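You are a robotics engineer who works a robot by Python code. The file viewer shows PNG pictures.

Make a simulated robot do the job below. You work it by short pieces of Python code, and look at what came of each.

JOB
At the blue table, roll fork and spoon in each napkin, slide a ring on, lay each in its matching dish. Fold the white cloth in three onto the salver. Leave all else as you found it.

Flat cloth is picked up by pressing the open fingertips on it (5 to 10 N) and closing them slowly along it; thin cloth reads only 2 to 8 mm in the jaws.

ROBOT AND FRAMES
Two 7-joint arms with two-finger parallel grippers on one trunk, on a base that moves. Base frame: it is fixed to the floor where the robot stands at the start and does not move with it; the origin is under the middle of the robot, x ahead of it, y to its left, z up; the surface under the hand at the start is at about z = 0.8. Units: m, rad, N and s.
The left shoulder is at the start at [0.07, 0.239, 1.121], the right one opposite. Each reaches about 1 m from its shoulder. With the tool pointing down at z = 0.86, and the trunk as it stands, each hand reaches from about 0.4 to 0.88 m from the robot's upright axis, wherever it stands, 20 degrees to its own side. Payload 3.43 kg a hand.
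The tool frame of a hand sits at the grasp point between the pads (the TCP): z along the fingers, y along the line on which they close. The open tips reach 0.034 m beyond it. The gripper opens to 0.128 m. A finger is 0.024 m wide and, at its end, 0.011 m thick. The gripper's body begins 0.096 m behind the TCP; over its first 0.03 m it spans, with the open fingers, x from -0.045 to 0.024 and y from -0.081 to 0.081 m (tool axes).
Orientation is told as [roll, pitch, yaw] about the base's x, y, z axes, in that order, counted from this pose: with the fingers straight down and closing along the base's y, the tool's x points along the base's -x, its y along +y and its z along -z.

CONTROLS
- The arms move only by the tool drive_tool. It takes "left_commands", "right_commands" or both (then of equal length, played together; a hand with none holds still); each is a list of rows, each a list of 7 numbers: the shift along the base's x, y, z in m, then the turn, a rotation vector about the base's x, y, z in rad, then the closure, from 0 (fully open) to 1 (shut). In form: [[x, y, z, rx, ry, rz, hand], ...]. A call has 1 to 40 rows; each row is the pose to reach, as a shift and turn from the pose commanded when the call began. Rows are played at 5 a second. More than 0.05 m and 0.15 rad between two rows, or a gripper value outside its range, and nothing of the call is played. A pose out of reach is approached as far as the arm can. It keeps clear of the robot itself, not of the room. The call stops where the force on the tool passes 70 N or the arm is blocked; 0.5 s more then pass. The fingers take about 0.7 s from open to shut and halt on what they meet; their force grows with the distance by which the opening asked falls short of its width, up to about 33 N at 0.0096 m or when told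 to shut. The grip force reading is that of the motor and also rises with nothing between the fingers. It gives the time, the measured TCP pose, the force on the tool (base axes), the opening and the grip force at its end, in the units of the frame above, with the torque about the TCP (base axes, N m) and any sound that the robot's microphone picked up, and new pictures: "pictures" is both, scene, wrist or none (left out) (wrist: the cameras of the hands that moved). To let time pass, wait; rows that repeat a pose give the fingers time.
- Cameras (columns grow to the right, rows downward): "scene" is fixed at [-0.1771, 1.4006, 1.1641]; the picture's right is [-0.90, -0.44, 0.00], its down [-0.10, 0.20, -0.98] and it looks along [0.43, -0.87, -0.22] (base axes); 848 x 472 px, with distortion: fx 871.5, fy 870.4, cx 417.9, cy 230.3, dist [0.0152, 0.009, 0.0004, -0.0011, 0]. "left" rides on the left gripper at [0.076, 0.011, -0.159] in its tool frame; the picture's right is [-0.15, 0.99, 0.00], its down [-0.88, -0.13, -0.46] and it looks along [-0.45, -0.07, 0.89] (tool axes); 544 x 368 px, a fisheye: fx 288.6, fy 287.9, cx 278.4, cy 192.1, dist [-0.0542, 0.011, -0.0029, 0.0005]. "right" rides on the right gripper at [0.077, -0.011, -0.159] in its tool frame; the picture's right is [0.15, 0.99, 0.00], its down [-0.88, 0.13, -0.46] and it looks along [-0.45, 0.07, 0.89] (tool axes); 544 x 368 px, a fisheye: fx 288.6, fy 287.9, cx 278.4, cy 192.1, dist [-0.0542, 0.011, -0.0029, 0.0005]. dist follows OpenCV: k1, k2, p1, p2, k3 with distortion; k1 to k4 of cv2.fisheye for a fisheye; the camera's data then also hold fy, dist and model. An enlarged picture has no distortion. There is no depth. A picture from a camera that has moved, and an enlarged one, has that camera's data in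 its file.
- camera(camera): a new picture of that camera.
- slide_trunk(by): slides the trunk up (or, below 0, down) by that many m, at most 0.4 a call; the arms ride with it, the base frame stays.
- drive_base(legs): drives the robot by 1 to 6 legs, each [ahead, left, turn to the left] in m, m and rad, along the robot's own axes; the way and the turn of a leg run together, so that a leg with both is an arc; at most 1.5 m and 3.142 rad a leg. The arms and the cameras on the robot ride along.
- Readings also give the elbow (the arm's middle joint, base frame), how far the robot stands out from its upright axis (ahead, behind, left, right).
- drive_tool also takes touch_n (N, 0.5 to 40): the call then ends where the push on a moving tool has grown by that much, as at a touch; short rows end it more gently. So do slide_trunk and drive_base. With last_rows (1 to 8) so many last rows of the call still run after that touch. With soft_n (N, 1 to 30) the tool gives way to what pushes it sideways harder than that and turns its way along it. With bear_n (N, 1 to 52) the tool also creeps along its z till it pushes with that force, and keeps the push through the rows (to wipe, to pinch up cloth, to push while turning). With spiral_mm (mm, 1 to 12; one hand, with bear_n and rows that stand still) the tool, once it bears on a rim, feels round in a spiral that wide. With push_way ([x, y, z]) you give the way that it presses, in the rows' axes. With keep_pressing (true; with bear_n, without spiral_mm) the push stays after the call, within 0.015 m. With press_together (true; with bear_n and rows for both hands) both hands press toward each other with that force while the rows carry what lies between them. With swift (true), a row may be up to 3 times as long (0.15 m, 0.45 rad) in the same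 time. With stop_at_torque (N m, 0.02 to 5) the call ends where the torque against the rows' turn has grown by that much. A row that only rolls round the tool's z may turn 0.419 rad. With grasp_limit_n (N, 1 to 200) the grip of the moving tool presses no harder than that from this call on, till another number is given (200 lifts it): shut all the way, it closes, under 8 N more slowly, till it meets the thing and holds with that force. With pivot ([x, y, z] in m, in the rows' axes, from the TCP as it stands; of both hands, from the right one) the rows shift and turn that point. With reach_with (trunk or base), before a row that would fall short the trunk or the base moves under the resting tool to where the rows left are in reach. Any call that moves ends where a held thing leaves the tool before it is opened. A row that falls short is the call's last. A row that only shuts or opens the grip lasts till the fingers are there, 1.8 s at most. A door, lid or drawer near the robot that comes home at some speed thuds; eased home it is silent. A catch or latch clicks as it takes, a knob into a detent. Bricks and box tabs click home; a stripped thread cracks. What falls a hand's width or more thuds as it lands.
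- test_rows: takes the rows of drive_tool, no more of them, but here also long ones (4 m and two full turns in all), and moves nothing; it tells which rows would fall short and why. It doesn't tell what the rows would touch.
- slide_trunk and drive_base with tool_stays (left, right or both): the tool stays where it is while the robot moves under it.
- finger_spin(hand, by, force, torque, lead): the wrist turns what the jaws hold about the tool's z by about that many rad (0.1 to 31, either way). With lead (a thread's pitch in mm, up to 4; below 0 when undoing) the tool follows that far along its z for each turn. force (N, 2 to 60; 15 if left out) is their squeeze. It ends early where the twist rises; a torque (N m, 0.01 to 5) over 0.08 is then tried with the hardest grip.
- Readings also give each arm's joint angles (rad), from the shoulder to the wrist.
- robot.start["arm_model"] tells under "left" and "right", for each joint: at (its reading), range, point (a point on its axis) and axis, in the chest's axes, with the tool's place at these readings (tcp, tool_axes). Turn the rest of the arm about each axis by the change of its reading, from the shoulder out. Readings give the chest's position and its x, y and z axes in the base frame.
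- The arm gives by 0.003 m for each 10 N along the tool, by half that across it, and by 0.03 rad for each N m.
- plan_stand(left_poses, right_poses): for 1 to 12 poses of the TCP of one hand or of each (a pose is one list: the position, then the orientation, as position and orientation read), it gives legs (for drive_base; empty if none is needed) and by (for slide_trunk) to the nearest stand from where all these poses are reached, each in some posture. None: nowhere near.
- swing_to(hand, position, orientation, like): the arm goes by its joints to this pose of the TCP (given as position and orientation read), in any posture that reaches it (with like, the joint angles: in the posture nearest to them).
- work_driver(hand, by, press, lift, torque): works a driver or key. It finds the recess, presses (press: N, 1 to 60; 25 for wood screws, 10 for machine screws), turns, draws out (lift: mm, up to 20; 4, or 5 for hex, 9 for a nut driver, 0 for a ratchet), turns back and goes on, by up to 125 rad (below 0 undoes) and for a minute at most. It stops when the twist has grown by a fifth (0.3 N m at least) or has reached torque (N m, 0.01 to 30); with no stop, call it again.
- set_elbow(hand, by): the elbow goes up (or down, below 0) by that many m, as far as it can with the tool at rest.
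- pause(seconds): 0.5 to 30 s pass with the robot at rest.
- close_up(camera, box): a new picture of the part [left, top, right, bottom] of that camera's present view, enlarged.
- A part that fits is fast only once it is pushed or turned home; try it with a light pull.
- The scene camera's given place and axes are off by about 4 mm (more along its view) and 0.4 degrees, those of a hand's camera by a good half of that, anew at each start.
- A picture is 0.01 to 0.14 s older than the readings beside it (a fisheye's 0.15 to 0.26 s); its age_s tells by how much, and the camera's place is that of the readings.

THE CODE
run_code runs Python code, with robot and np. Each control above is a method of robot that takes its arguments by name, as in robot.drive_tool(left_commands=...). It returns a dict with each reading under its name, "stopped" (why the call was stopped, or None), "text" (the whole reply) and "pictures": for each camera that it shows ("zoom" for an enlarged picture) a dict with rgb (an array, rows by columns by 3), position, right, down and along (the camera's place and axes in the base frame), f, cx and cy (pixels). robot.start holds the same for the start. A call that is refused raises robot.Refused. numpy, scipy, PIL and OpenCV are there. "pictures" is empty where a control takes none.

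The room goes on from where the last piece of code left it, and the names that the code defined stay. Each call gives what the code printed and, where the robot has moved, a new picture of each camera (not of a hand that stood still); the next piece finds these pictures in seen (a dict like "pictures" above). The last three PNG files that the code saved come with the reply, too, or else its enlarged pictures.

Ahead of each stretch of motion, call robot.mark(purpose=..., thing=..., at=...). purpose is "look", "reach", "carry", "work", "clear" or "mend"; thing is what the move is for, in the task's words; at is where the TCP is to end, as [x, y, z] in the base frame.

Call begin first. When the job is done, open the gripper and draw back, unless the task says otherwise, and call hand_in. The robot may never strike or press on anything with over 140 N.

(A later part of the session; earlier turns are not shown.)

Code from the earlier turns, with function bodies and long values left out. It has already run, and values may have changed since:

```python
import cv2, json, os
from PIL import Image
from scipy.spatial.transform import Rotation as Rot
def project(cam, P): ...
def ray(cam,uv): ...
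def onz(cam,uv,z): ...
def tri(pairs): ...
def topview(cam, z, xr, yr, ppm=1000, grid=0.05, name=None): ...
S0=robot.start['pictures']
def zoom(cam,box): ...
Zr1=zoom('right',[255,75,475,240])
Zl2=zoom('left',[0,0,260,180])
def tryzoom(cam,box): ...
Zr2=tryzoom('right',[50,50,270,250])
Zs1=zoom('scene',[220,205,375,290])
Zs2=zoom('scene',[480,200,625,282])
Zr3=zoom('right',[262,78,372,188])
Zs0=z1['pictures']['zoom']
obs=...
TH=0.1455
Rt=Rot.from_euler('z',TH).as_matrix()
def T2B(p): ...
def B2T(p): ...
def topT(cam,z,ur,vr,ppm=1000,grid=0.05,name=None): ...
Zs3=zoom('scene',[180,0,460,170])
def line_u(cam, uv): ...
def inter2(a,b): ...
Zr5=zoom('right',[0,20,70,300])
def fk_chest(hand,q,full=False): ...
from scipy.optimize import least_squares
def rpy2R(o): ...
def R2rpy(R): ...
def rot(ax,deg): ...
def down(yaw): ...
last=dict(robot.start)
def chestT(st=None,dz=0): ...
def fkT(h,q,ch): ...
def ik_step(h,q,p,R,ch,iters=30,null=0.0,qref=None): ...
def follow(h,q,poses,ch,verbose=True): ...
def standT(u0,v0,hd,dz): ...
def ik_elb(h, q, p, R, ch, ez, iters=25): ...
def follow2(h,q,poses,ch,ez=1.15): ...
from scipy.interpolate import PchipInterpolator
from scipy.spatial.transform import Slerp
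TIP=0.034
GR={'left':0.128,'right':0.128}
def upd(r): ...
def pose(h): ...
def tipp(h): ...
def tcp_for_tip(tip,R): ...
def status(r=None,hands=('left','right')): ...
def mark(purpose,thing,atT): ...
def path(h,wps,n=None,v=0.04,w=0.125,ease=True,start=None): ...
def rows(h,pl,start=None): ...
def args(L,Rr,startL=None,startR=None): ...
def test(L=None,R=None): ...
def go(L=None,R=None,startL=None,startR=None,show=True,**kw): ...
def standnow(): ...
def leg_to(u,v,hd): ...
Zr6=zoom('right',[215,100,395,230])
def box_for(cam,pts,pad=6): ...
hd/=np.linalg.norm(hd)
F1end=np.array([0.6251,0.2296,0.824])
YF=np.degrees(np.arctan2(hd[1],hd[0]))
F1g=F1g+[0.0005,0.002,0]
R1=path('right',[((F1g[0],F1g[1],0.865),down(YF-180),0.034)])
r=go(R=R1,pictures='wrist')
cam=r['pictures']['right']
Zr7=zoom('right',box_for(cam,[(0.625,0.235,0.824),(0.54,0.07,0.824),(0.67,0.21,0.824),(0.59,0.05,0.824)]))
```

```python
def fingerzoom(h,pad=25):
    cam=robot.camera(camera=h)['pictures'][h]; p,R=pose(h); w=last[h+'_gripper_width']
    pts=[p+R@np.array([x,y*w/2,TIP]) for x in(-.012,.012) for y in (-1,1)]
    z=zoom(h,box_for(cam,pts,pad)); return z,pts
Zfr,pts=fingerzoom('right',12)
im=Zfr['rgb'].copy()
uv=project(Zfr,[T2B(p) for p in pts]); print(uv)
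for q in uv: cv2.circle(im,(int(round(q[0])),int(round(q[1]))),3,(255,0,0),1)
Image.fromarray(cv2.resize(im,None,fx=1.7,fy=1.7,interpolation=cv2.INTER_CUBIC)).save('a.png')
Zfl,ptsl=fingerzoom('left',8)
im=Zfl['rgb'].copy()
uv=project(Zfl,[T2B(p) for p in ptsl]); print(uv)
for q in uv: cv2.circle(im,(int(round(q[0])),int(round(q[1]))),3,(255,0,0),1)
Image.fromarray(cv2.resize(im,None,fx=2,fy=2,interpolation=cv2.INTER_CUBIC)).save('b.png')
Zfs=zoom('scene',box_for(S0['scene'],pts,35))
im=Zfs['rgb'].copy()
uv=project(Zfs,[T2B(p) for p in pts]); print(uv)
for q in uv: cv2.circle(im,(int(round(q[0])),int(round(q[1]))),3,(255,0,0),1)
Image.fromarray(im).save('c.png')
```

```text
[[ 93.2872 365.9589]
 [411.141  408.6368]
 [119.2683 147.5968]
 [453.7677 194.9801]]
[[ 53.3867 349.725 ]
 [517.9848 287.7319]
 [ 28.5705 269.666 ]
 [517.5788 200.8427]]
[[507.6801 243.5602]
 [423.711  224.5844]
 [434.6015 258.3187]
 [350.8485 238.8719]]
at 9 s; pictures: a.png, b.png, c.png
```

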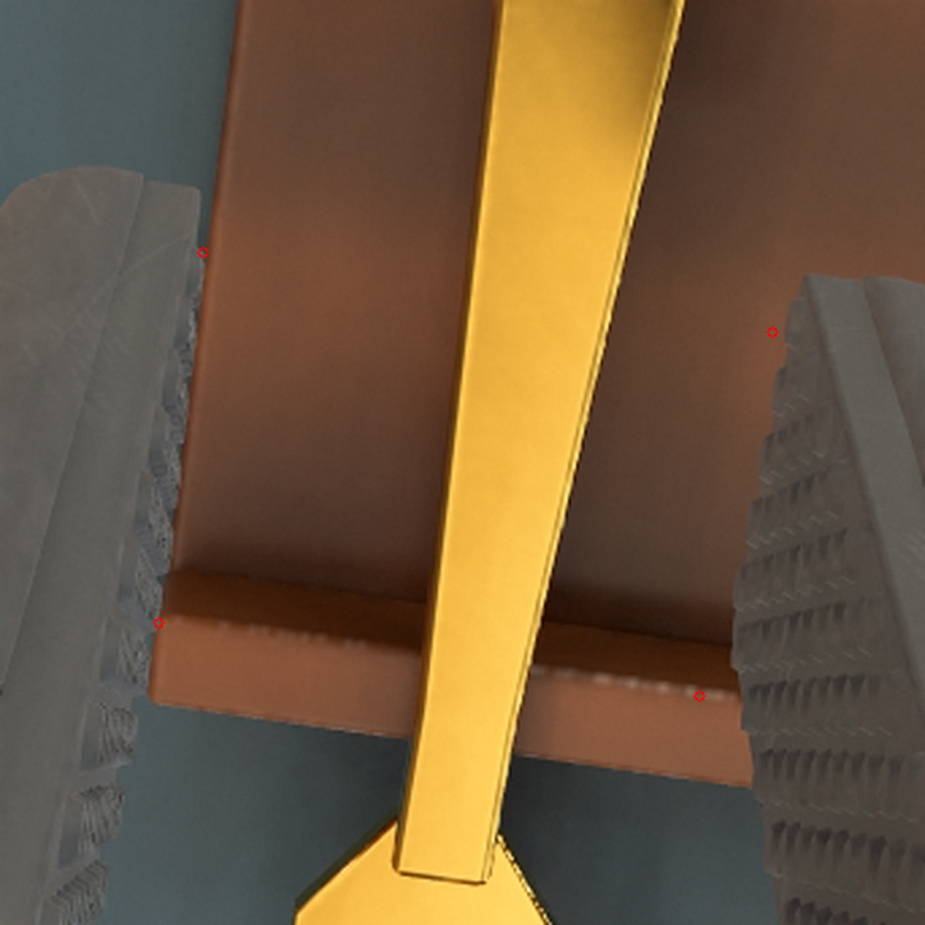

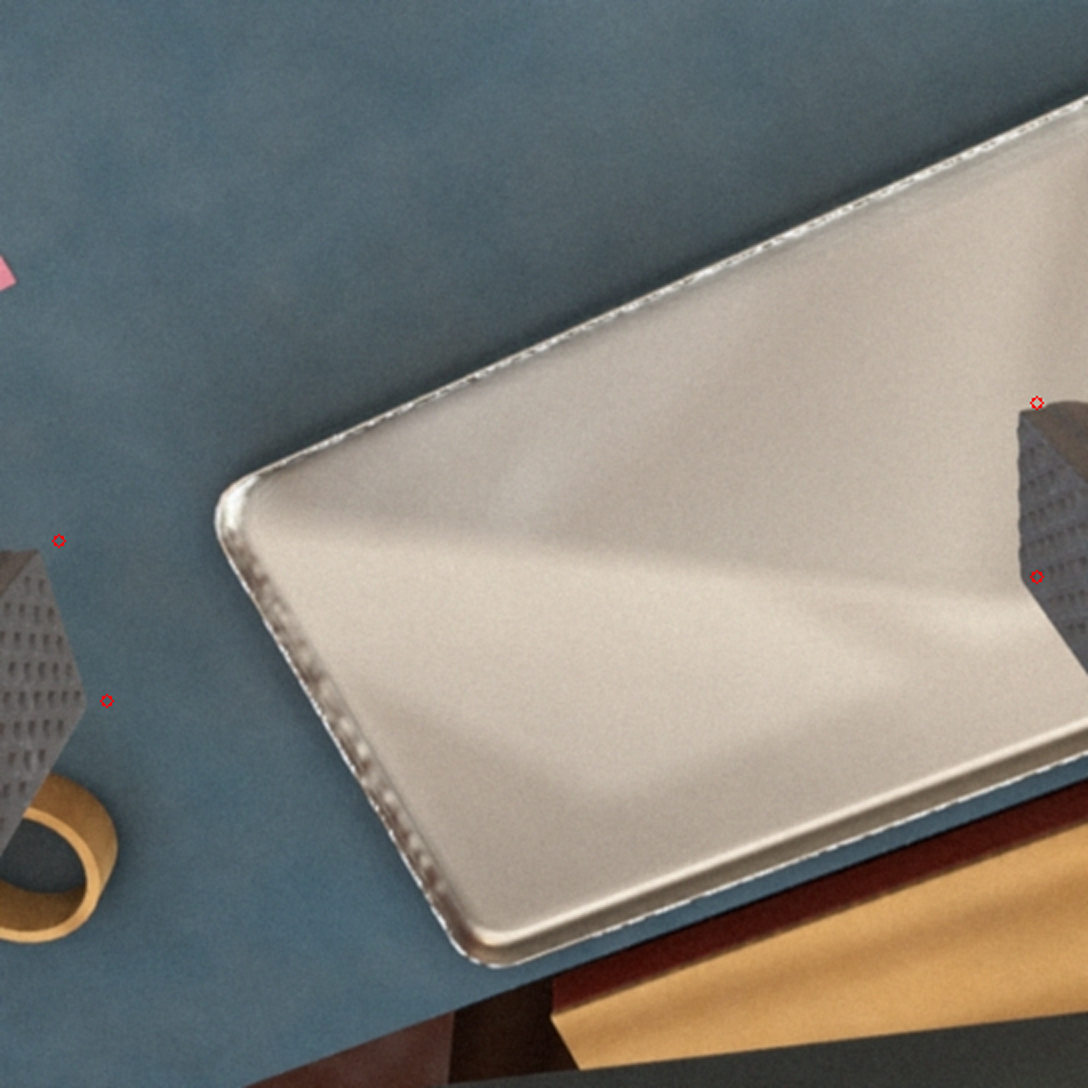

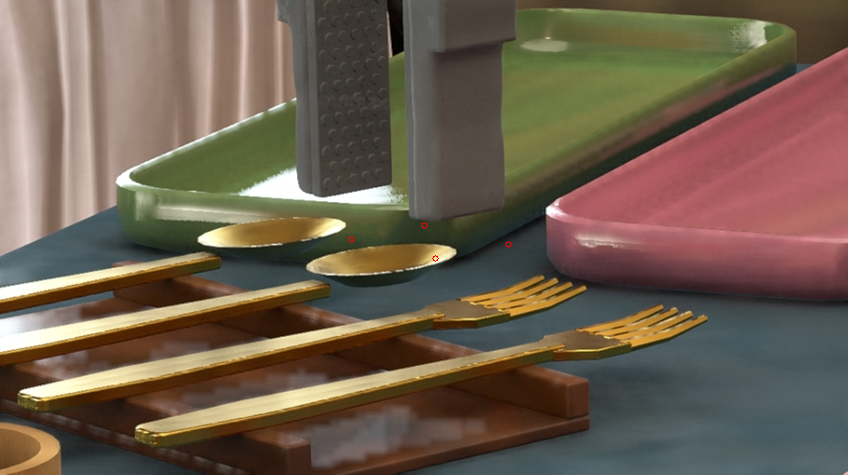

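```python
CAL={k:np.zeros(6) for k in('left','right','scene')}
def corr(cam,x):
    A=np.array([cam['right'],cam['down'],cam['along']]).T
    U,_,Vt=np.linalg.svd(A); A=U@Vt
    B=A@Rot.from_rotvec(x[:3]).as_matrix(); c=dict(cam)
    c['right'],c['down'],c['along']=B.T; c['position']=cam['position']+A@x[3:]
    return c
def tv2pix(cam,z,ur,vr,ppm,px):
    return project(cam,T2B([ur[1]-px[1]/ppm,vr[1]-px[0]/ppm,z]))[0]
OBS=[]  # (camname,cam,pix,point name or known T point,sigma m)
def ob(n,cam,px,pt,s=0.0007): OBS.append((n,cam,np.array(px,float),pt,s))
nm={id(Zs0):'scene',id(Zs1):'scene',id(Zs2):'scene',id(Zl2):'left',id(S0['right']):'right',id(Zr1):'right',id(Zr2):'right',id(Zr3):'right'}
for k,v in obs.items():
    for cam,px in v: ob(nm[id(cam)],cam,px,k,0.001)
for k,px in {'fork1_end':(321,488),'fork1_neck':(610,635),'fork2_end':(377,378),'fork2_neck':(668,523),'spoon1_end':(433,267),'spoon2_end':(489,157),'tineA':(724,665),'tineB':(704,707)}.items():
    ob('right',Zr6,tv2pix(Zr6,0.824,(0.5,0.82),(-0.02,0.36),2500,px),k)
for k,px in {'tineA':(730,666),'tineB':(710,707)}.items():
    ob('right',Zr1,tv2pix(Zr1,0.824,(0.5,0.82),(-0.02,0.36),2500,px),k)
for k,px in {'fork1_end':(151,359),'fork1_neck':(613,590),'fork2_end':(238,184),'tineA':(791,642),'tineB':(759,707)}.items():
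    ob('right',Zr7,tv2pix(Zr7,0.824,(0.52,0.72),(0.02,0.27),4000,px),k)
ob('scene',Zs1,(126,210),'spoon1_end')
ob('right',Zr5,(196,38),'green_NR');ob('right',Zr5,(415,38),'green_NL');ob('right',Zr5,(269,295),'green_FR');ob('right',Zr5,(414,295),'green_FL');ob('right',Zr5,(517,37),'pink_NR');ob('right',Zr5,(481,294),'pink_FR')
ob('right',seen['right'],(180.5,191),'pink_FR',0.001) if False else None
def fpt(st,h,x,y):
    p=B2T(st[h+'_position']); R=Rt.T@rpy2R(st[h+'_orientation']); return p+R@np.array([x*0.012,y*(st[h+'_gripper_width']/2+0.0005),TIP])
ob('right',Zfr,(198/1.7,187/1.7),fpt(last,'right',1,-1));ob('right',Zfr,(805/1.7,277/1.7),fpt(last,'right',1,1))
for px,xy in (((85,707),(-1,-1)),((38,549),(1,-1)),((1020,412),(1,1)),((1021,578),(-1,1))): ob('left',Zfl,np.array(px)/2,fpt(last,'left',*xy))
for px,xy in (((320,196),(1,1)),((391,185),(-1,1)),((410,217),(1,-1))): ob('scene',Zfs,px,fpt(last,'right',*xy),0.001)
for h,px,xy in (('left',(379,409),(-1,-1)),('left',(423,411),(1,-1)),('right',(571,324),(-1,-1)),('right',(605,326),(1,-1))): ob('scene',Zs3,px,fpt(robot.start,h,*xy),0.001)
ob('right',Zr2,(417,292),fpt(robot.start,'right',1,-1)); ob('right',Zr2,(417,343),fpt(robot.start,'right',-1,-1)); ob('right',Zr1,(222,302),fpt(robot.start,'right',1,1)); ob('right',Zr1,(207,355),fpt(robot.start,'right',-1,1))
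def bundle():
    names=sorted({o[3] for o in OBS if isinstance(o[3],str)})
    init={n:B2T(tri([(o[1],o[2]) for o in OBS if isinstance(o[3],str) and o[3]==n])[0]) for n in names}
    cams=['left','right','scene']
    def unpack(x): return {c:x[6*i:6*i+6] for i,c in enumerate(cams)},{n:x[19+3*i:22+3*i] for i,n in enumerate(names)}
    def res(x):
        C,Pn=unpack(x); out=[]
        for n,cam,px,pt,s in OBS:
            c=corr(cam,C[n]); P=T2B(Pn[pt] if isinstance(pt,str) else pt); d=ray(c,px)[0]; e=P-c['position']
            out+=list((e-d*(e@d))/s)
        for c in cams:
            out+=list(C[c][:3]/np.radians(0.4 if c=='scene' else 0.25))+list(C[c][3:]/(np.array([.004,.004,.007]) if c=='scene' else np.array([.0025,.0025,.003])))
        for n in names:
            if n.startswith(('pink','green')): out.append((Pn[n][2]-x[18])/0.0003)
        return np.array(out)
    x0=np.r_[np.zeros(18),0.805,np.concatenate([init[n] for n in names])]
    s=least_squares(res,x0,loss='soft_l1',x_scale=0.001); C,Pn=unpack(s.x)
    rr=res(s.x)[:3*len(OBS)].reshape(-1,3); e=np.linalg.norm(rr,axis=1)*np.array([o[4] for o in OBS])
    print('rms',np.sqrt((e**2).mean()),'max',e.max(),'napkin z',s.x[18])
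    for c in cams: CAL[c]=C[c]; print(c,np.degrees(C[c][:3]),C[c][3:])
    return Pn
PT=bundle()
for k,v in PT.items(): print(k,v)
```

```text
rms 0.0007130118827854348 max 0.0024697679205450203 napkin z 0.8022739702959448
left [ 0.2472 -0.127   0.0242] [ 0.0027 -0.0001 -0.0007]
right [ 0.0439 -0.1584  0.1195] [-0.0007  0.0025  0.0013]
scene [-0.2133  0.5073 -0.1468] [-0.005   0.0047  0.    ]
fork1_end [0.6292 0.2302 0.819 ]
fork1_neck [0.5692 0.1124 0.8186]
fork2_end [0.6738 0.2075 0.8187]
fork2_neck [0.6138 0.0897 0.8187]
green_FL [0.473  0.0244 0.8023]
green_FR [ 0.4727 -0.2352  0.8023]
green_NL [0.2137 0.0241 0.8023]
green_NR [ 0.2132 -0.2335  0.8023]
pink_FL [0.4715 0.4042 0.8023]
pink_FR [0.4726 0.1446 0.8022]
pink_NL [0.2137 0.404  0.8023]
pink_NR [0.2136 0.1439 0.8023]
rest_c [0.5969 0.2234 0.8069]
ring1_top [0.6553 0.2932 0.8269]
ring2_top [0.253  0.092  0.8277]
spoon1_bowl [0.6479 0.0472 0.8214]
spoon1_end [0.7184 0.1848 0.8192]
spoon2_bowl [0.6922 0.0244 0.822 ]
spoon2_end [0.7623 0.1624 0.8188]
tineA [0.5566 0.0675 0.82  ]
tineB [0.54   0.0756 0.8198]
at 9 s; pictures: none, as the robot has not moved
```

```python
ZT=0.801
def zoom(cam,box):
    z=robot.close_up(camera=cam, box=[int(b) for b in box])['pictures']['zoom']; z=corr(z,CAL[cam]); return z
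def snap(cam): return corr(robot.camera(camera=cam)['pictures'][cam],CAL[cam])
def zoomat(cam,pts,pad=6,name=None,scale=None):
    c=snap(cam); b=box_for(c,pts,pad)
    z=zoom(cam,b)
    if name:
        im=z['rgb']
        if scale: im=cv2.resize(im,None,fx=scale,fy=scale,interpolation=cv2.INTER_CUBIC)
        Image.fromarray(im).save(name)
    return z
def cube(c,d): return [np.array(c)+np.array(d)*s for s in [(a,b,e) for a in(-1,1) for b in(-1,1) for e in(-1,1)]]
hd=PT['fork1_end']-PT['fork1_neck']; hd[2]=0; hd/=np.linalg.norm(hd); YF=np.degrees(np.arctan2(hd[1],hd[0])); print(YF)
g=PT['fork1_end']-0.075*hd
mark('reach','fork',(g[0],g[1],0.813+TIP))
pl=path('right',[((g[0],g[1],0.845),down(YF-180),0.034),((g[0],g[1],0.813),None,0.032)],v=0.018)
pl+=[(pl[-1][0],pl[-1][1],x) for x in (0.018,0.0)]
r=go(R=pl,grasp_limit_n=25)
z=zoomat('scene',cube((g[0],g[1],0.825),(0.03,0.05,0.015)),name='a.png')
```

```text
62.99973282068226
t 11.4 stopped: None {}
  right tip [0.5946 0.1629 0.8129] z [ 0.004 -0.002 -1.   ] y [ 0.889 -0.458  0.005] w 0.0122 gf 24.2 F [0.62 0.11 0.9 ] M [-0.005  0.102  0.02 ]
       q [1.438, -0.138, -1.798, 1.094, -1.6, 1.321, -0.122] elbow [ 0.378 -0.09   1.168]
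at 11 s; pictures: scene, right, a.png
```

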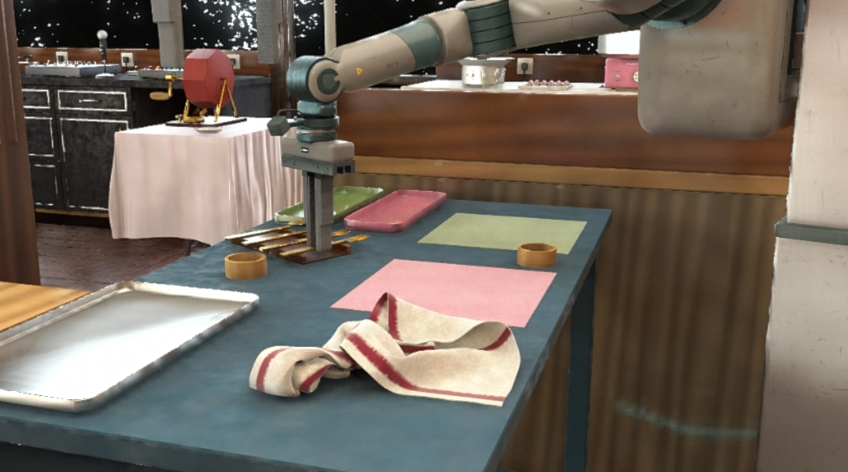

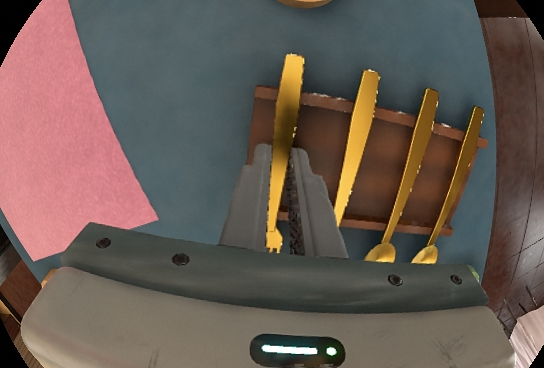

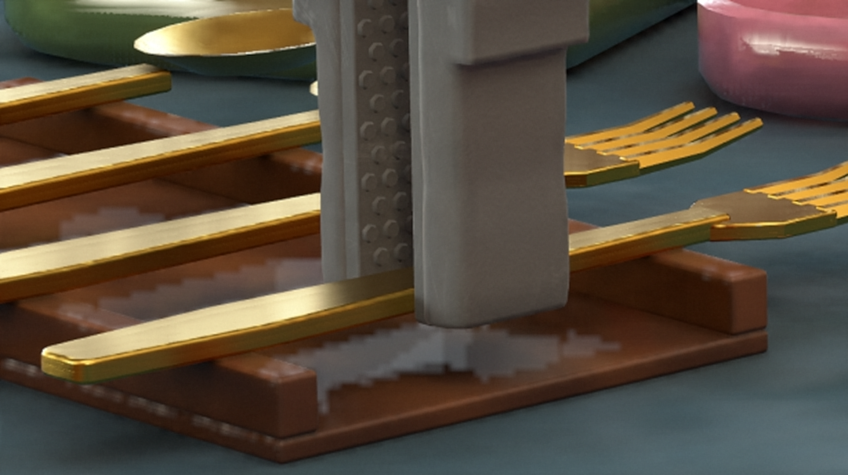

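```python
SC=np.array([0.402,0.270])     # place of the grasp point on the pink napkin
t0=tipp('right')
R1=path('right',[((t0[0]-0.005,t0[1],0.85),None,None),((0.50,0.21,0.875),down(-190),None),((SC[0]+0.005,SC[1]-0.003,0.835),down(-268),None),((SC[0],SC[1],0.812),down(-270),None)])
sg=PT['spoon1_end']-0.075*hd; print(sg)
L1=path('left',[((0.62,0.40,1.02),down(25),0.08),((sg[0],sg[1]+0.005,0.88),down(YF),0.034)])
wait=len(R1)-len(L1)+3
L1=[(pose('left')[0],pose('left')[1],0.128)]*wait+L1
test(L1,R1)
```

```text
[0.6843 0.118  0.8192]
TEST 28 25 every row is in reach
at 11 s; pictures: scene
```

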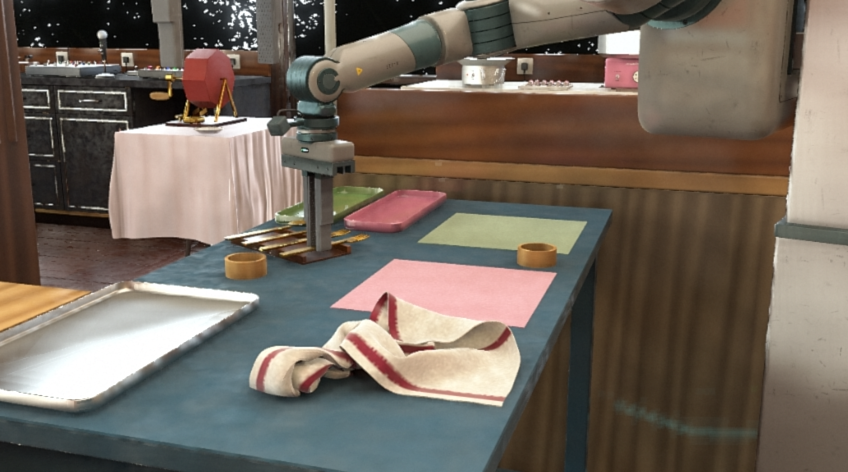

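```python
def spheres(h,p,R,pts,g):
    S=[]
    for a,b,r_ in ((pts[1],pts[3],0.062),(pts[3],pts[5],0.05)):
        for t in np.linspace(0,1,9): S.append((*(a+(b-a)*t),r_))
    for z in (-0.236,-0.2,-0.165): S.append((*(p+R[:,2]*z),0.045))
    for y in (-0.06,-0.03,0,0.03,0.06):
        for z in (-0.115,-0.14): S.append((*(p+R@np.array([-0.01,y,z])),0.035))
    S.append((*(p+R@np.array([0.078,0,-0.172])),0.028))
    for s in(-1,1):
        for z in np.linspace(-0.09,0.024,7): S.append((*(p+R@np.array([0,s*(g/2+0.007),z])),0.012))
    return np.array(S)
def simulate(L=None,R=None,verbose=True):
    n=max(len(L or []),len(R or [])); ch=chestT(); S={}; Q={}; E={}
    for h,pl in (('left',L),('right',R)):
        p,Rm=pose(h); pl=pl or [(p,Rm,GR[h])]; pl=pl+[pl[-1]]*(n-len(pl)); q=last[h+'_joint angles']; S[h]=[];Q[h]=[];E[h]=[]
        for p,Rm,g in pl:
            q,ep,er,pts=ik_step(h,q,p,Rm,ch,null=0.02); S[h].append(spheres(h,p,Rm,pts,g)); Q[h].append(q); E[h].append(pts[3])
    d=[(np.linalg.norm(a[:,None,:3]-b[None,:,:3],axis=2)-a[:,None,3]-b[None,:,3]).min() for a,b in zip(S['left'],S['right'])]
    cd=[]
    for b in S['right']:
        dv=np.maximum(b[:,1]+0.365,0); dz=np.maximum(b[:,2]-1.045,0); cd.append((np.hypot(dv,dz)-b[:,3]).min())
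    low={h:min((s[:-14,2]-s[:-14,3]).min() for s in S[h]) for h in S}
    if verbose:
        print('arm-arm min %.3f at row %d, end %.3f; counter %.3f; lowest link z'%(min(d),np.argmin(d),d[-1],min(cd)),{h:round(x,3) for h,x in low.items()})
        for h in Q: print('  ',h,np.round(Q[h][-1],2),'elbow',np.round(E[h][-1],2))
    return d
print(np.round(simulate(L1,R1),2))
```

```text
arm-arm min 0.090 at row 20, end 0.098; counter 0.237; lowest link z {'left': np.float64(0.994), 'right': np.float64(0.926)}
   left [ 1.66  0.34 -1.99  1.24  1.79 -1.23  2.22] elbow [0.52 0.4  1.25]
   right [ 0.95 -0.2  -1.36  1.63 -2.2   1.89  2.95] elbow [ 0.31 -0.04  1.  ]
[0.28 0.27 0.27 0.27 0.26 0.25 0.24 0.23 0.22 0.21 0.21 0.2  0.19 0.16 0.14 0.13 0.12 0.12 0.1  0.09 0.09 0.1  0.11 0.11 0.12 0.13 0.11 0.1 ]
at 11 s; pictures: none, as the robot has not moved
```

```python
mark('carry','fork',(SC[0],SC[1],0.803+TIP))
r=go(L1,R1)
```

```text
t 17.9 stopped: None {}
  left tip [0.6839 0.1224 0.8803] z [-0.004  0.002 -1.   ] y [-0.889  0.458  0.004] w 0.0355 gf 0.0 F [-0.4   0.06  0.  ] M [-0.012 -0.079  0.   ]
       q [1.723, 0.323, -2.101, 1.257, 1.874, -1.169, 2.21] elbow [0.513 0.389 1.277]
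  right tip [0.4016 0.2702 0.8125] z [-0.004 -0.002 -1.   ] y [-1.    -0.003  0.004] w 0.0122 gf 24.2 F [0.33 0.15 0.1 ] M [-0.051  0.068  0.02 ]
       q [1.038, -0.185, -1.45, 1.639, -2.093, 1.805, 3.018] elbow [ 0.33  -0.054  1.023]
at 18 s; pictures: scene, right, left
```

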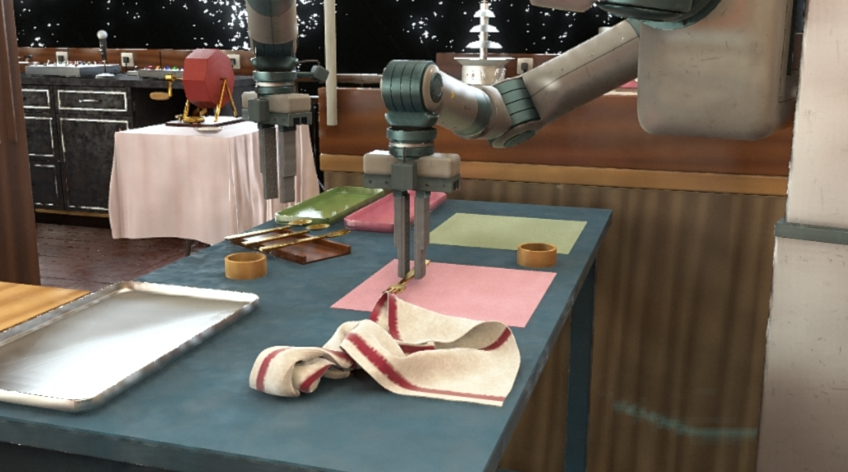

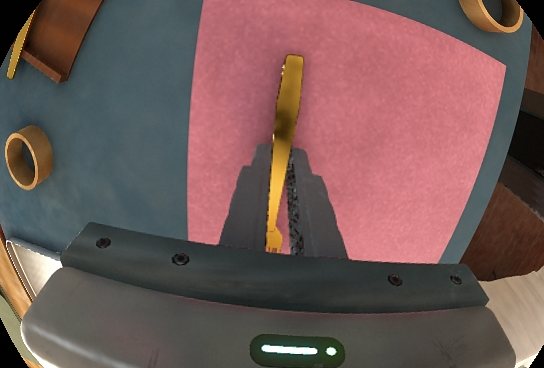

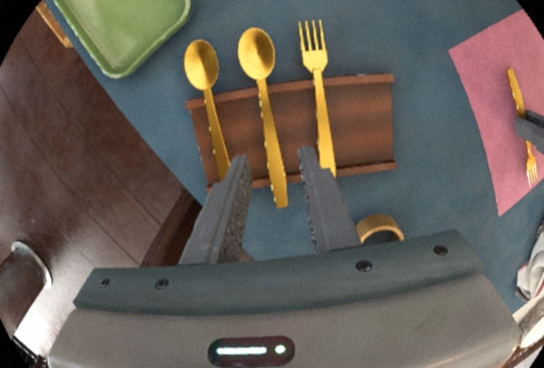

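```python
mark('carry','fork',(SC[0],SC[1],0.802+TIP))
R1=path('right',[((SC[0],SC[1],0.797),down(-270),None)],n=7,ease=False)
r=go(R=R1,touch_n=3)
print(r['text'][:300])
z=zoomat('left',[PT['spoon1_end'],PT['spoon1_bowl']],pad=20)
a=topT(z,0.819,(0.6,0.78),(0.0,0.22),4000,grid=0.02,name='a.png')
z=zoomat('scene',cube((SC[0],SC[1],0.815),(0.03,0.09,0.015)),name='b.png')
```

```text
t 19.9 stopped: stopped in row 7 (right hand): the force on the tool changed by as much as was asked; the commanded pose now lies on the row's line, as far along as the tool got {}
  right tip [0.4023 0.2704 0.8008] z [-0.    -0.002 -1.   ] y [-1.     0.002  0.   ] w 0.0122 gf 23.8 F [ 0.22 -0.54  0.5 ] M [0.013 0.089 0.04 ]
       q [1.025, -0.183, -1.464, 1.627, -2.112, 1.787, 3.016] elbow [ 0.326 -0.055  1.018]
t: 19.9
left_position: [0.6596, 0.2201, 0.9141]
left_orientation: [0.005, 0.0, 1.241]
left_ft_force: [-0.6, -0.2, -0.1]
left_wrist_torque: [0.04, -0.11, 0.01]
left_gripper_width: 0.0355
left_grip_force: 0.2
left_joint angles: [1.721, 0.321, -2.1, 1.253, 1.876, -1.169, 2.206]
left_elbow: [0.451, 0.45
at 20 s; pictures: scene, right, a.png, b.png
```

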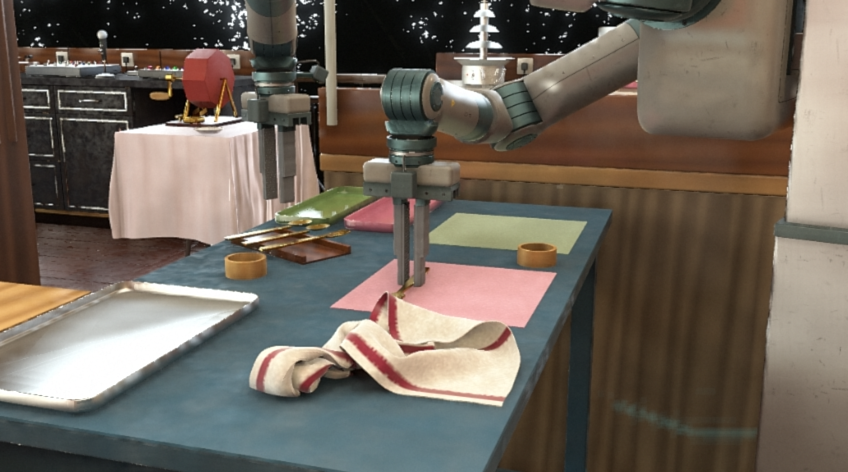

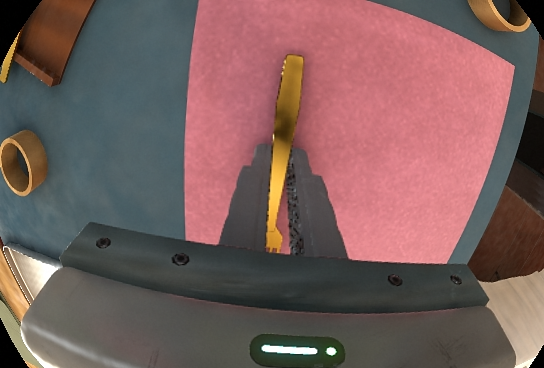

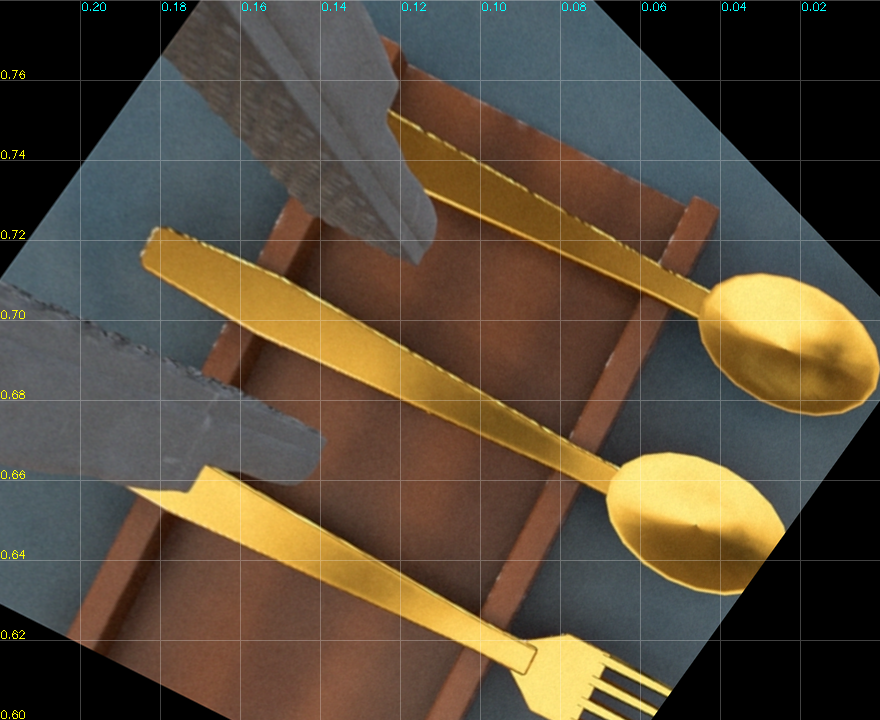

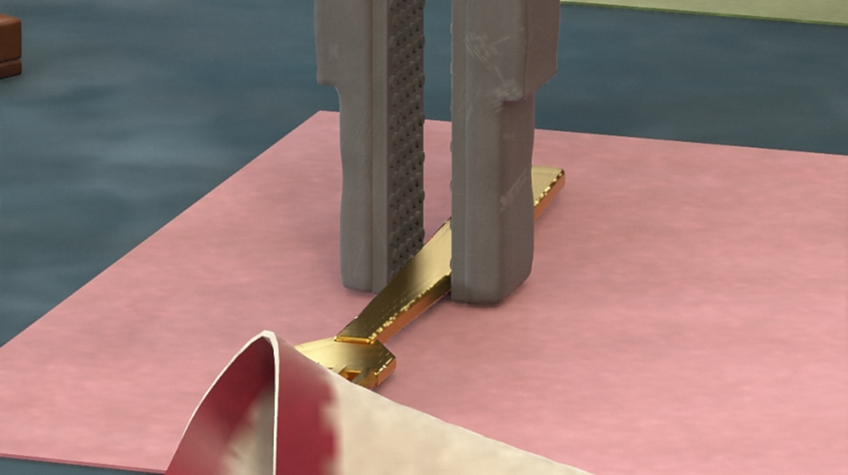

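```python
ZT=0.800
t0=tipp('right')
R1=path('right',[((t0[0],t0[1],0.8022),None,0.011,1),((t0[0],t0[1],0.8035),None,0.026,2),((t0[0],t0[1]-0.003,0.83),None,0.030,1.5),((0.445,0.12,0.85),down(-270),0.030)],v=0.035)
sg=np.array([0.6843,0.116])
L1=path('left',[((sg[0],sg[1],0.84),down(YF),0.033),((sg[0],sg[1],0.8137),None,0.032)],v=0.016)
L1+=[(L1[-1][0],L1[-1][1],x) for x in (0.032,0.018,0.0,0.0,0.0,0.0)]
simulate(L1,R1)
mark('reach','spoon',(sg[0],sg[1],0.8137+TIP))
r=go(L1,R1,grasp_limit_n=25)
z=zoomat('scene',cube((sg[0],sg[1],0.825),(0.03,0.05,0.015)),name='a.png')
z=zoomat('scene',cube((SC[0],SC[1],0.815),(0.03,0.09,0.015)),name='b.png')
```

```text
arm-arm min 0.054 at row 5, end 0.063; counter 0.118; lowest link z {'left': np.float64(0.928), 'right': np.float64(0.915)}
   left [ 1.56  0.31 -2.01  1.17  1.74 -1.16  2.2 ] elbow [0.52 0.38 1.21]
   right [ 1.1   0.11 -1.31  1.79 -2.01  1.85  2.85] elbow [ 0.32 -0.18  1.04]
t 23.2 stopped: None {}
  left tip [0.6834 0.1158 0.8143] z [ 0.     0.004 -1.   ] y [-0.891  0.453  0.002] w 0.0122 gf 24.7 F [ 0.27  0.47 -0.2 ] M [-0.073  0.051  0.   ]
       q [1.614, 0.29, -2.107, 1.192, 1.819, -1.107, 2.213] elbow [0.515 0.374 1.232]
  right tip [0.4451 0.1193 0.8499] z [-0.     0.002 -1.   ] y [-1.    -0.005  0.   ] w 0.0292 gf 0.0 F [0.35 0.35 0.3 ] M [-0.056  0.099  0.01 ]
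       q [1.133, 0.124, -1.351, 1.805, -1.972, 1.812, 2.869] elbow [ 0.324 -0.191  1.054]
at 23 s; pictures: scene, right, left, a.png, b.png
```

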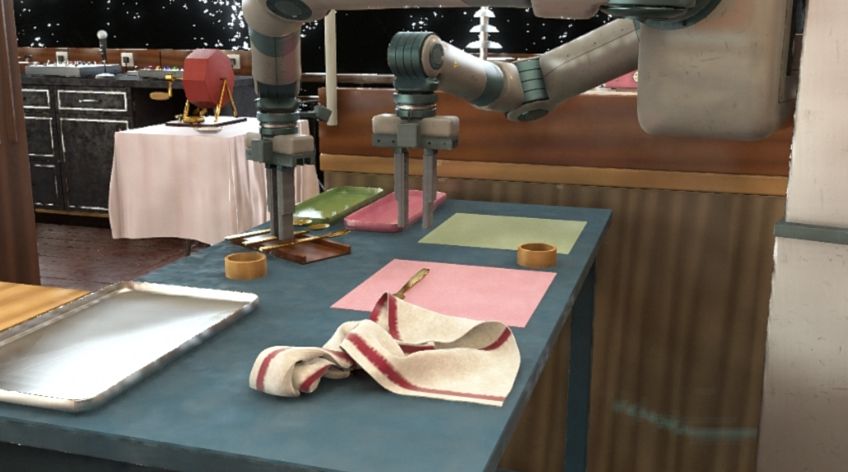

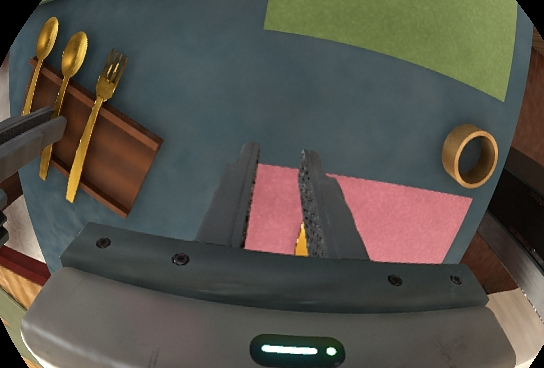

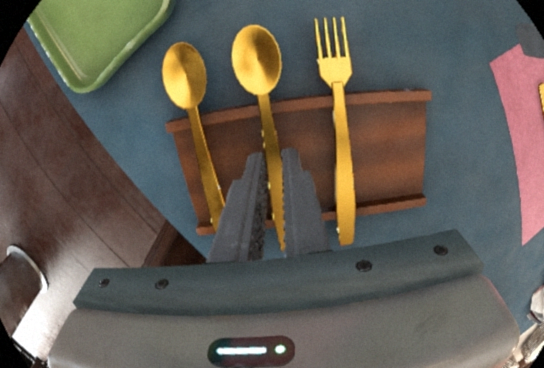

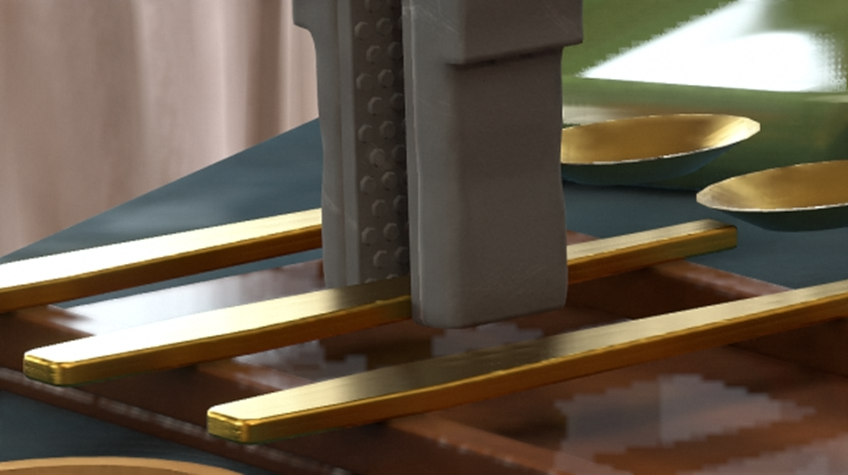

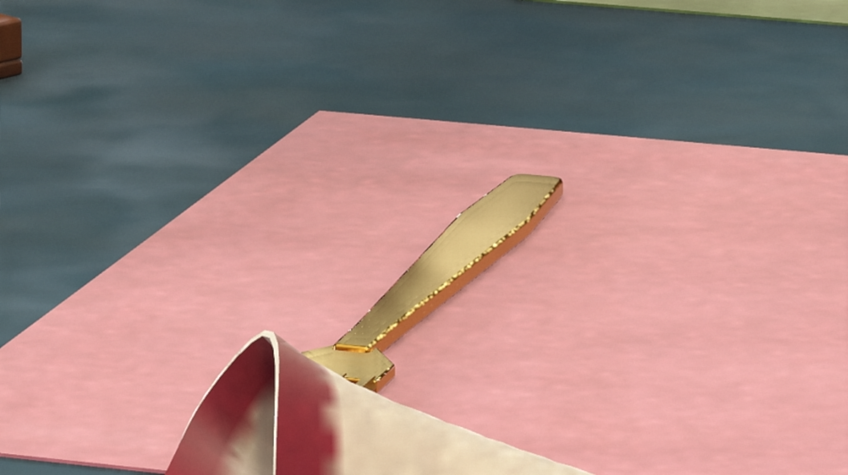

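```python
t0=tipp('left')
L1=path('left',[((t0[0],t0[1]+0.004,0.85),None,None),((0.60,0.25,0.875),down(-10),None),((0.45,0.28,0.85),down(-78),None),((SC[0]+0.002,SC[1]+0.001,0.828),down(-90),None),((SC[0],SC[1],0.817),down(-90),None)])
d=simulate(L1,None); test(L1)
if min(d)>0.02:
    mark('carry','spoon',(SC[0],SC[1],0.807+TIP))
    r=go(L1)
    z=zoomat('left',[(0.402,0.19,0.81),(0.402,0.38,0.81)],pad=5,name='a.png',scale=1.6)
    z=zoomat('scene',cube((SC[0],SC[1],0.815),(0.03,0.09,0.015)),name='b.png')
    z=zoomat('right',cube((SC[0],0.21,0.81),(0.02,0.02,0.01)),name='c.png')
```

```text
arm-arm min 0.016 at row 15, end 0.061; counter 0.113; lowest link z {'left': np.float64(0.931), 'right': np.float64(0.964)}
   left [ 1.52  0.79 -2.01  2.34  1.2  -1.26  0.32] elbow [0.47 0.58 1.2 ]
   right [ 1.12  0.12 -1.33  1.79 -1.99  1.82  2.85] elbow [ 0.32 -0.19  1.05]
TEST 25 0 every row is in reach
at 23 s; pictures: scene
```

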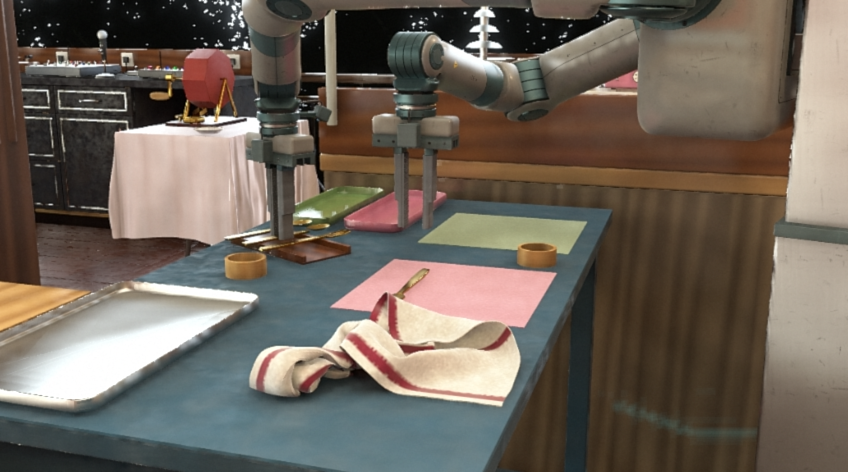

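```python
L1=path('left',[((t0[0],t0[1]+0.004,0.85),None,None),((0.62,0.26,0.875),down(-10),None),((0.46,0.295,0.85),down(-80),None),((SC[0]+0.002,SC[1]+0.002,0.828),down(-90),None),((SC[0],SC[1],0.817),down(-90),None)])
d=simulate(L1,None)
if min(d)>0.025:
    mark('carry','spoon',(SC[0],SC[1],0.807+TIP))
    r=go(L1)
    z=zoomat('left',[(0.402,0.19,0.81),(0.402,0.38,0.81)],pad=5,name='a.png',scale=1.6)
    z=zoomat('scene',cube((SC[0],SC[1],0.815),(0.03,0.09,0.015)),name='b.png')
    z=zoomat('right',cube((SC[0],0.21,0.81),(0.02,0.02,0.01)),name='c.png')
```

```text
arm-arm min 0.036 at row 15, end 0.061; counter 0.113; lowest link z {'left': np.float64(0.931), 'right': np.float64(0.964)}
   left [ 1.51  0.79 -2.    2.34  1.2  -1.27  0.32] elbow [0.47 0.58 1.2 ]
   right [ 1.12  0.12 -1.33  1.79 -1.99  1.82  2.85] elbow [ 0.32 -0.19  1.05]
t 29.0 stopped: None {}
  left tip [0.401  0.2706 0.818 ] z [-0.007  0.003 -1.   ] y [ 1.    -0.003 -0.007] w 0.0122 gf 24.9 F [ 0.   0.  -0.8] M [-0.011 -0.008  0.   ]
       q [1.634, 0.738, -2.154, 2.344, 1.213, -1.161, 0.372] elbow [0.482 0.563 1.236]
at 29 s; pictures: scene, left, a.png, b.png, c.png
```

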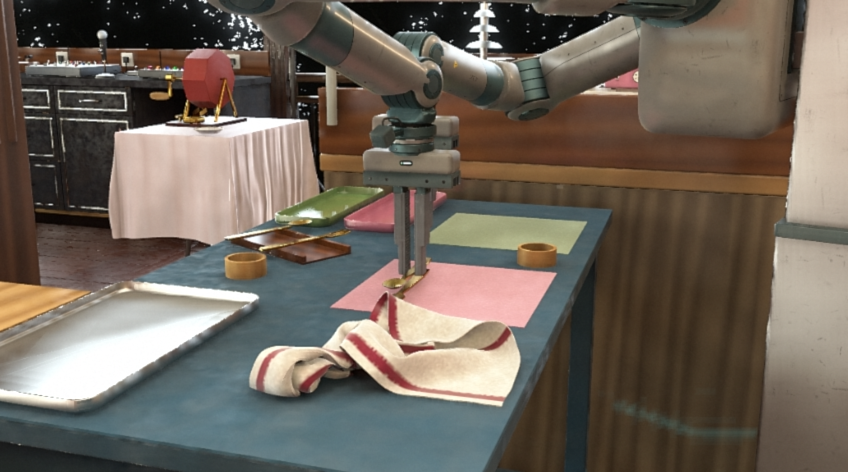

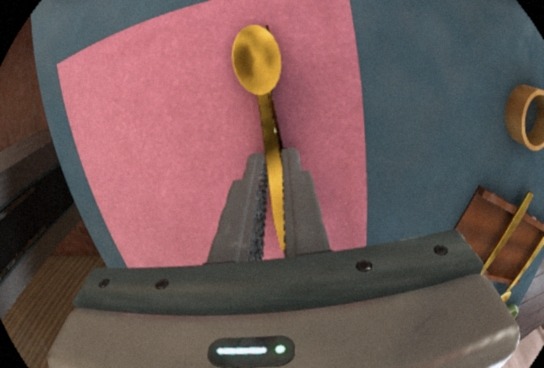

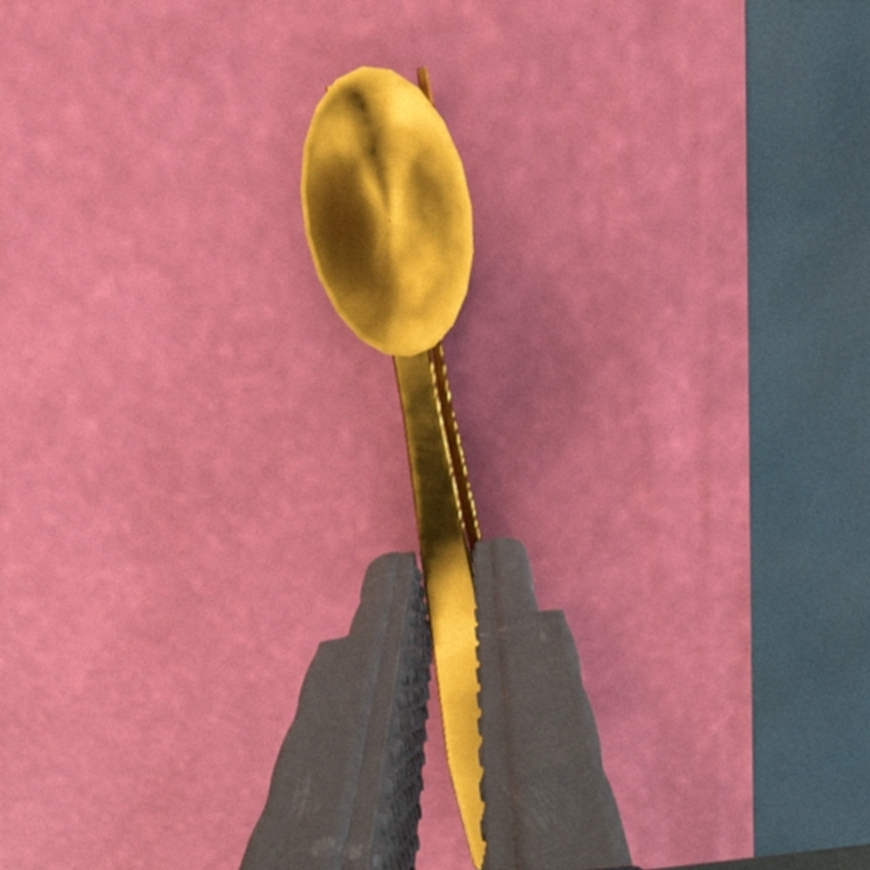

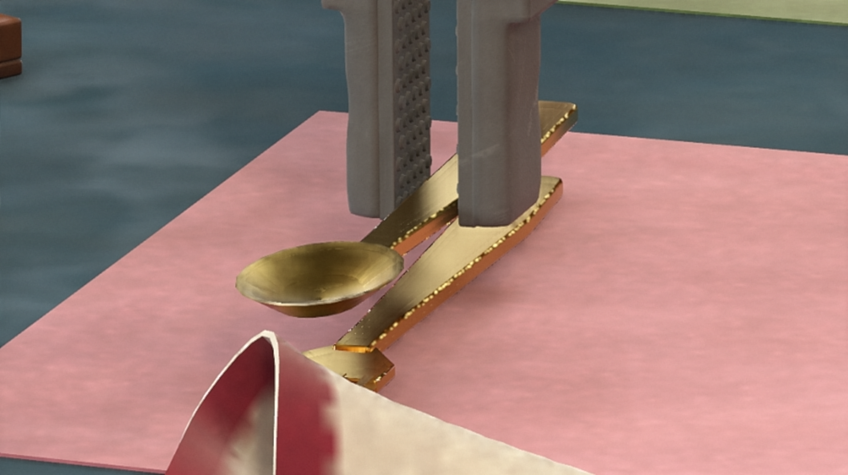

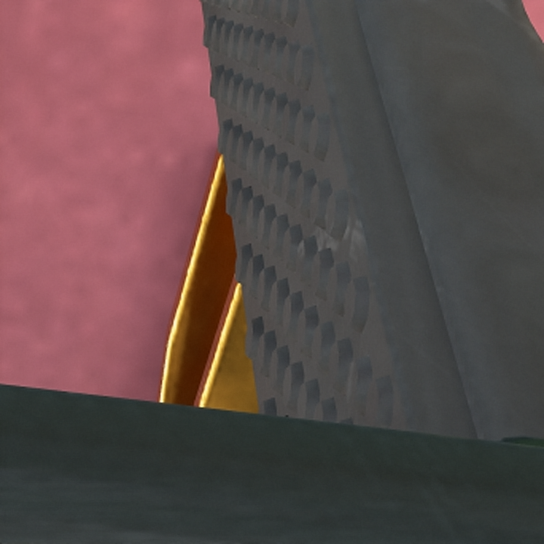

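```python
mark('carry','spoon',(0.403,SC[1],0.806+TIP))
L1=path('left',[((0.4030,SC[1],0.812),down(-90),None),((0.4030,SC[1],0.803),down(-90),None)],n=7,ease=False)
r=go(L1,touch_n=3)
z=zoomat('left',[(0.402,0.19,0.81),(0.402,0.38,0.81)],pad=5,name='a.png',scale=1.6)
z=zoomat('scene',cube((SC[0],SC[1],0.815),(0.03,0.09,0.015)),name='b.png')
```

```text
t 31.2 stopped: stopped in row 7 (left hand): the force on the tool changed by as much as was asked; the commanded pose now lies on the row's line, as far along as the tool got {}
  left tip [0.4035 0.2699 0.8053] z [ 0.003 -0.002 -1.   ] y [1.    0.006 0.003] w 0.0122 gf 24.6 F [-0.52 -0.13  1.2 ] M [ 0.021 -0.064  0.   ]
       q [1.604, 0.737, -2.157, 2.33, 1.168, -1.155, 0.387] elbow [0.482 0.563 1.225]
at 31 s; pictures: scene, left, a.png, b.png
```

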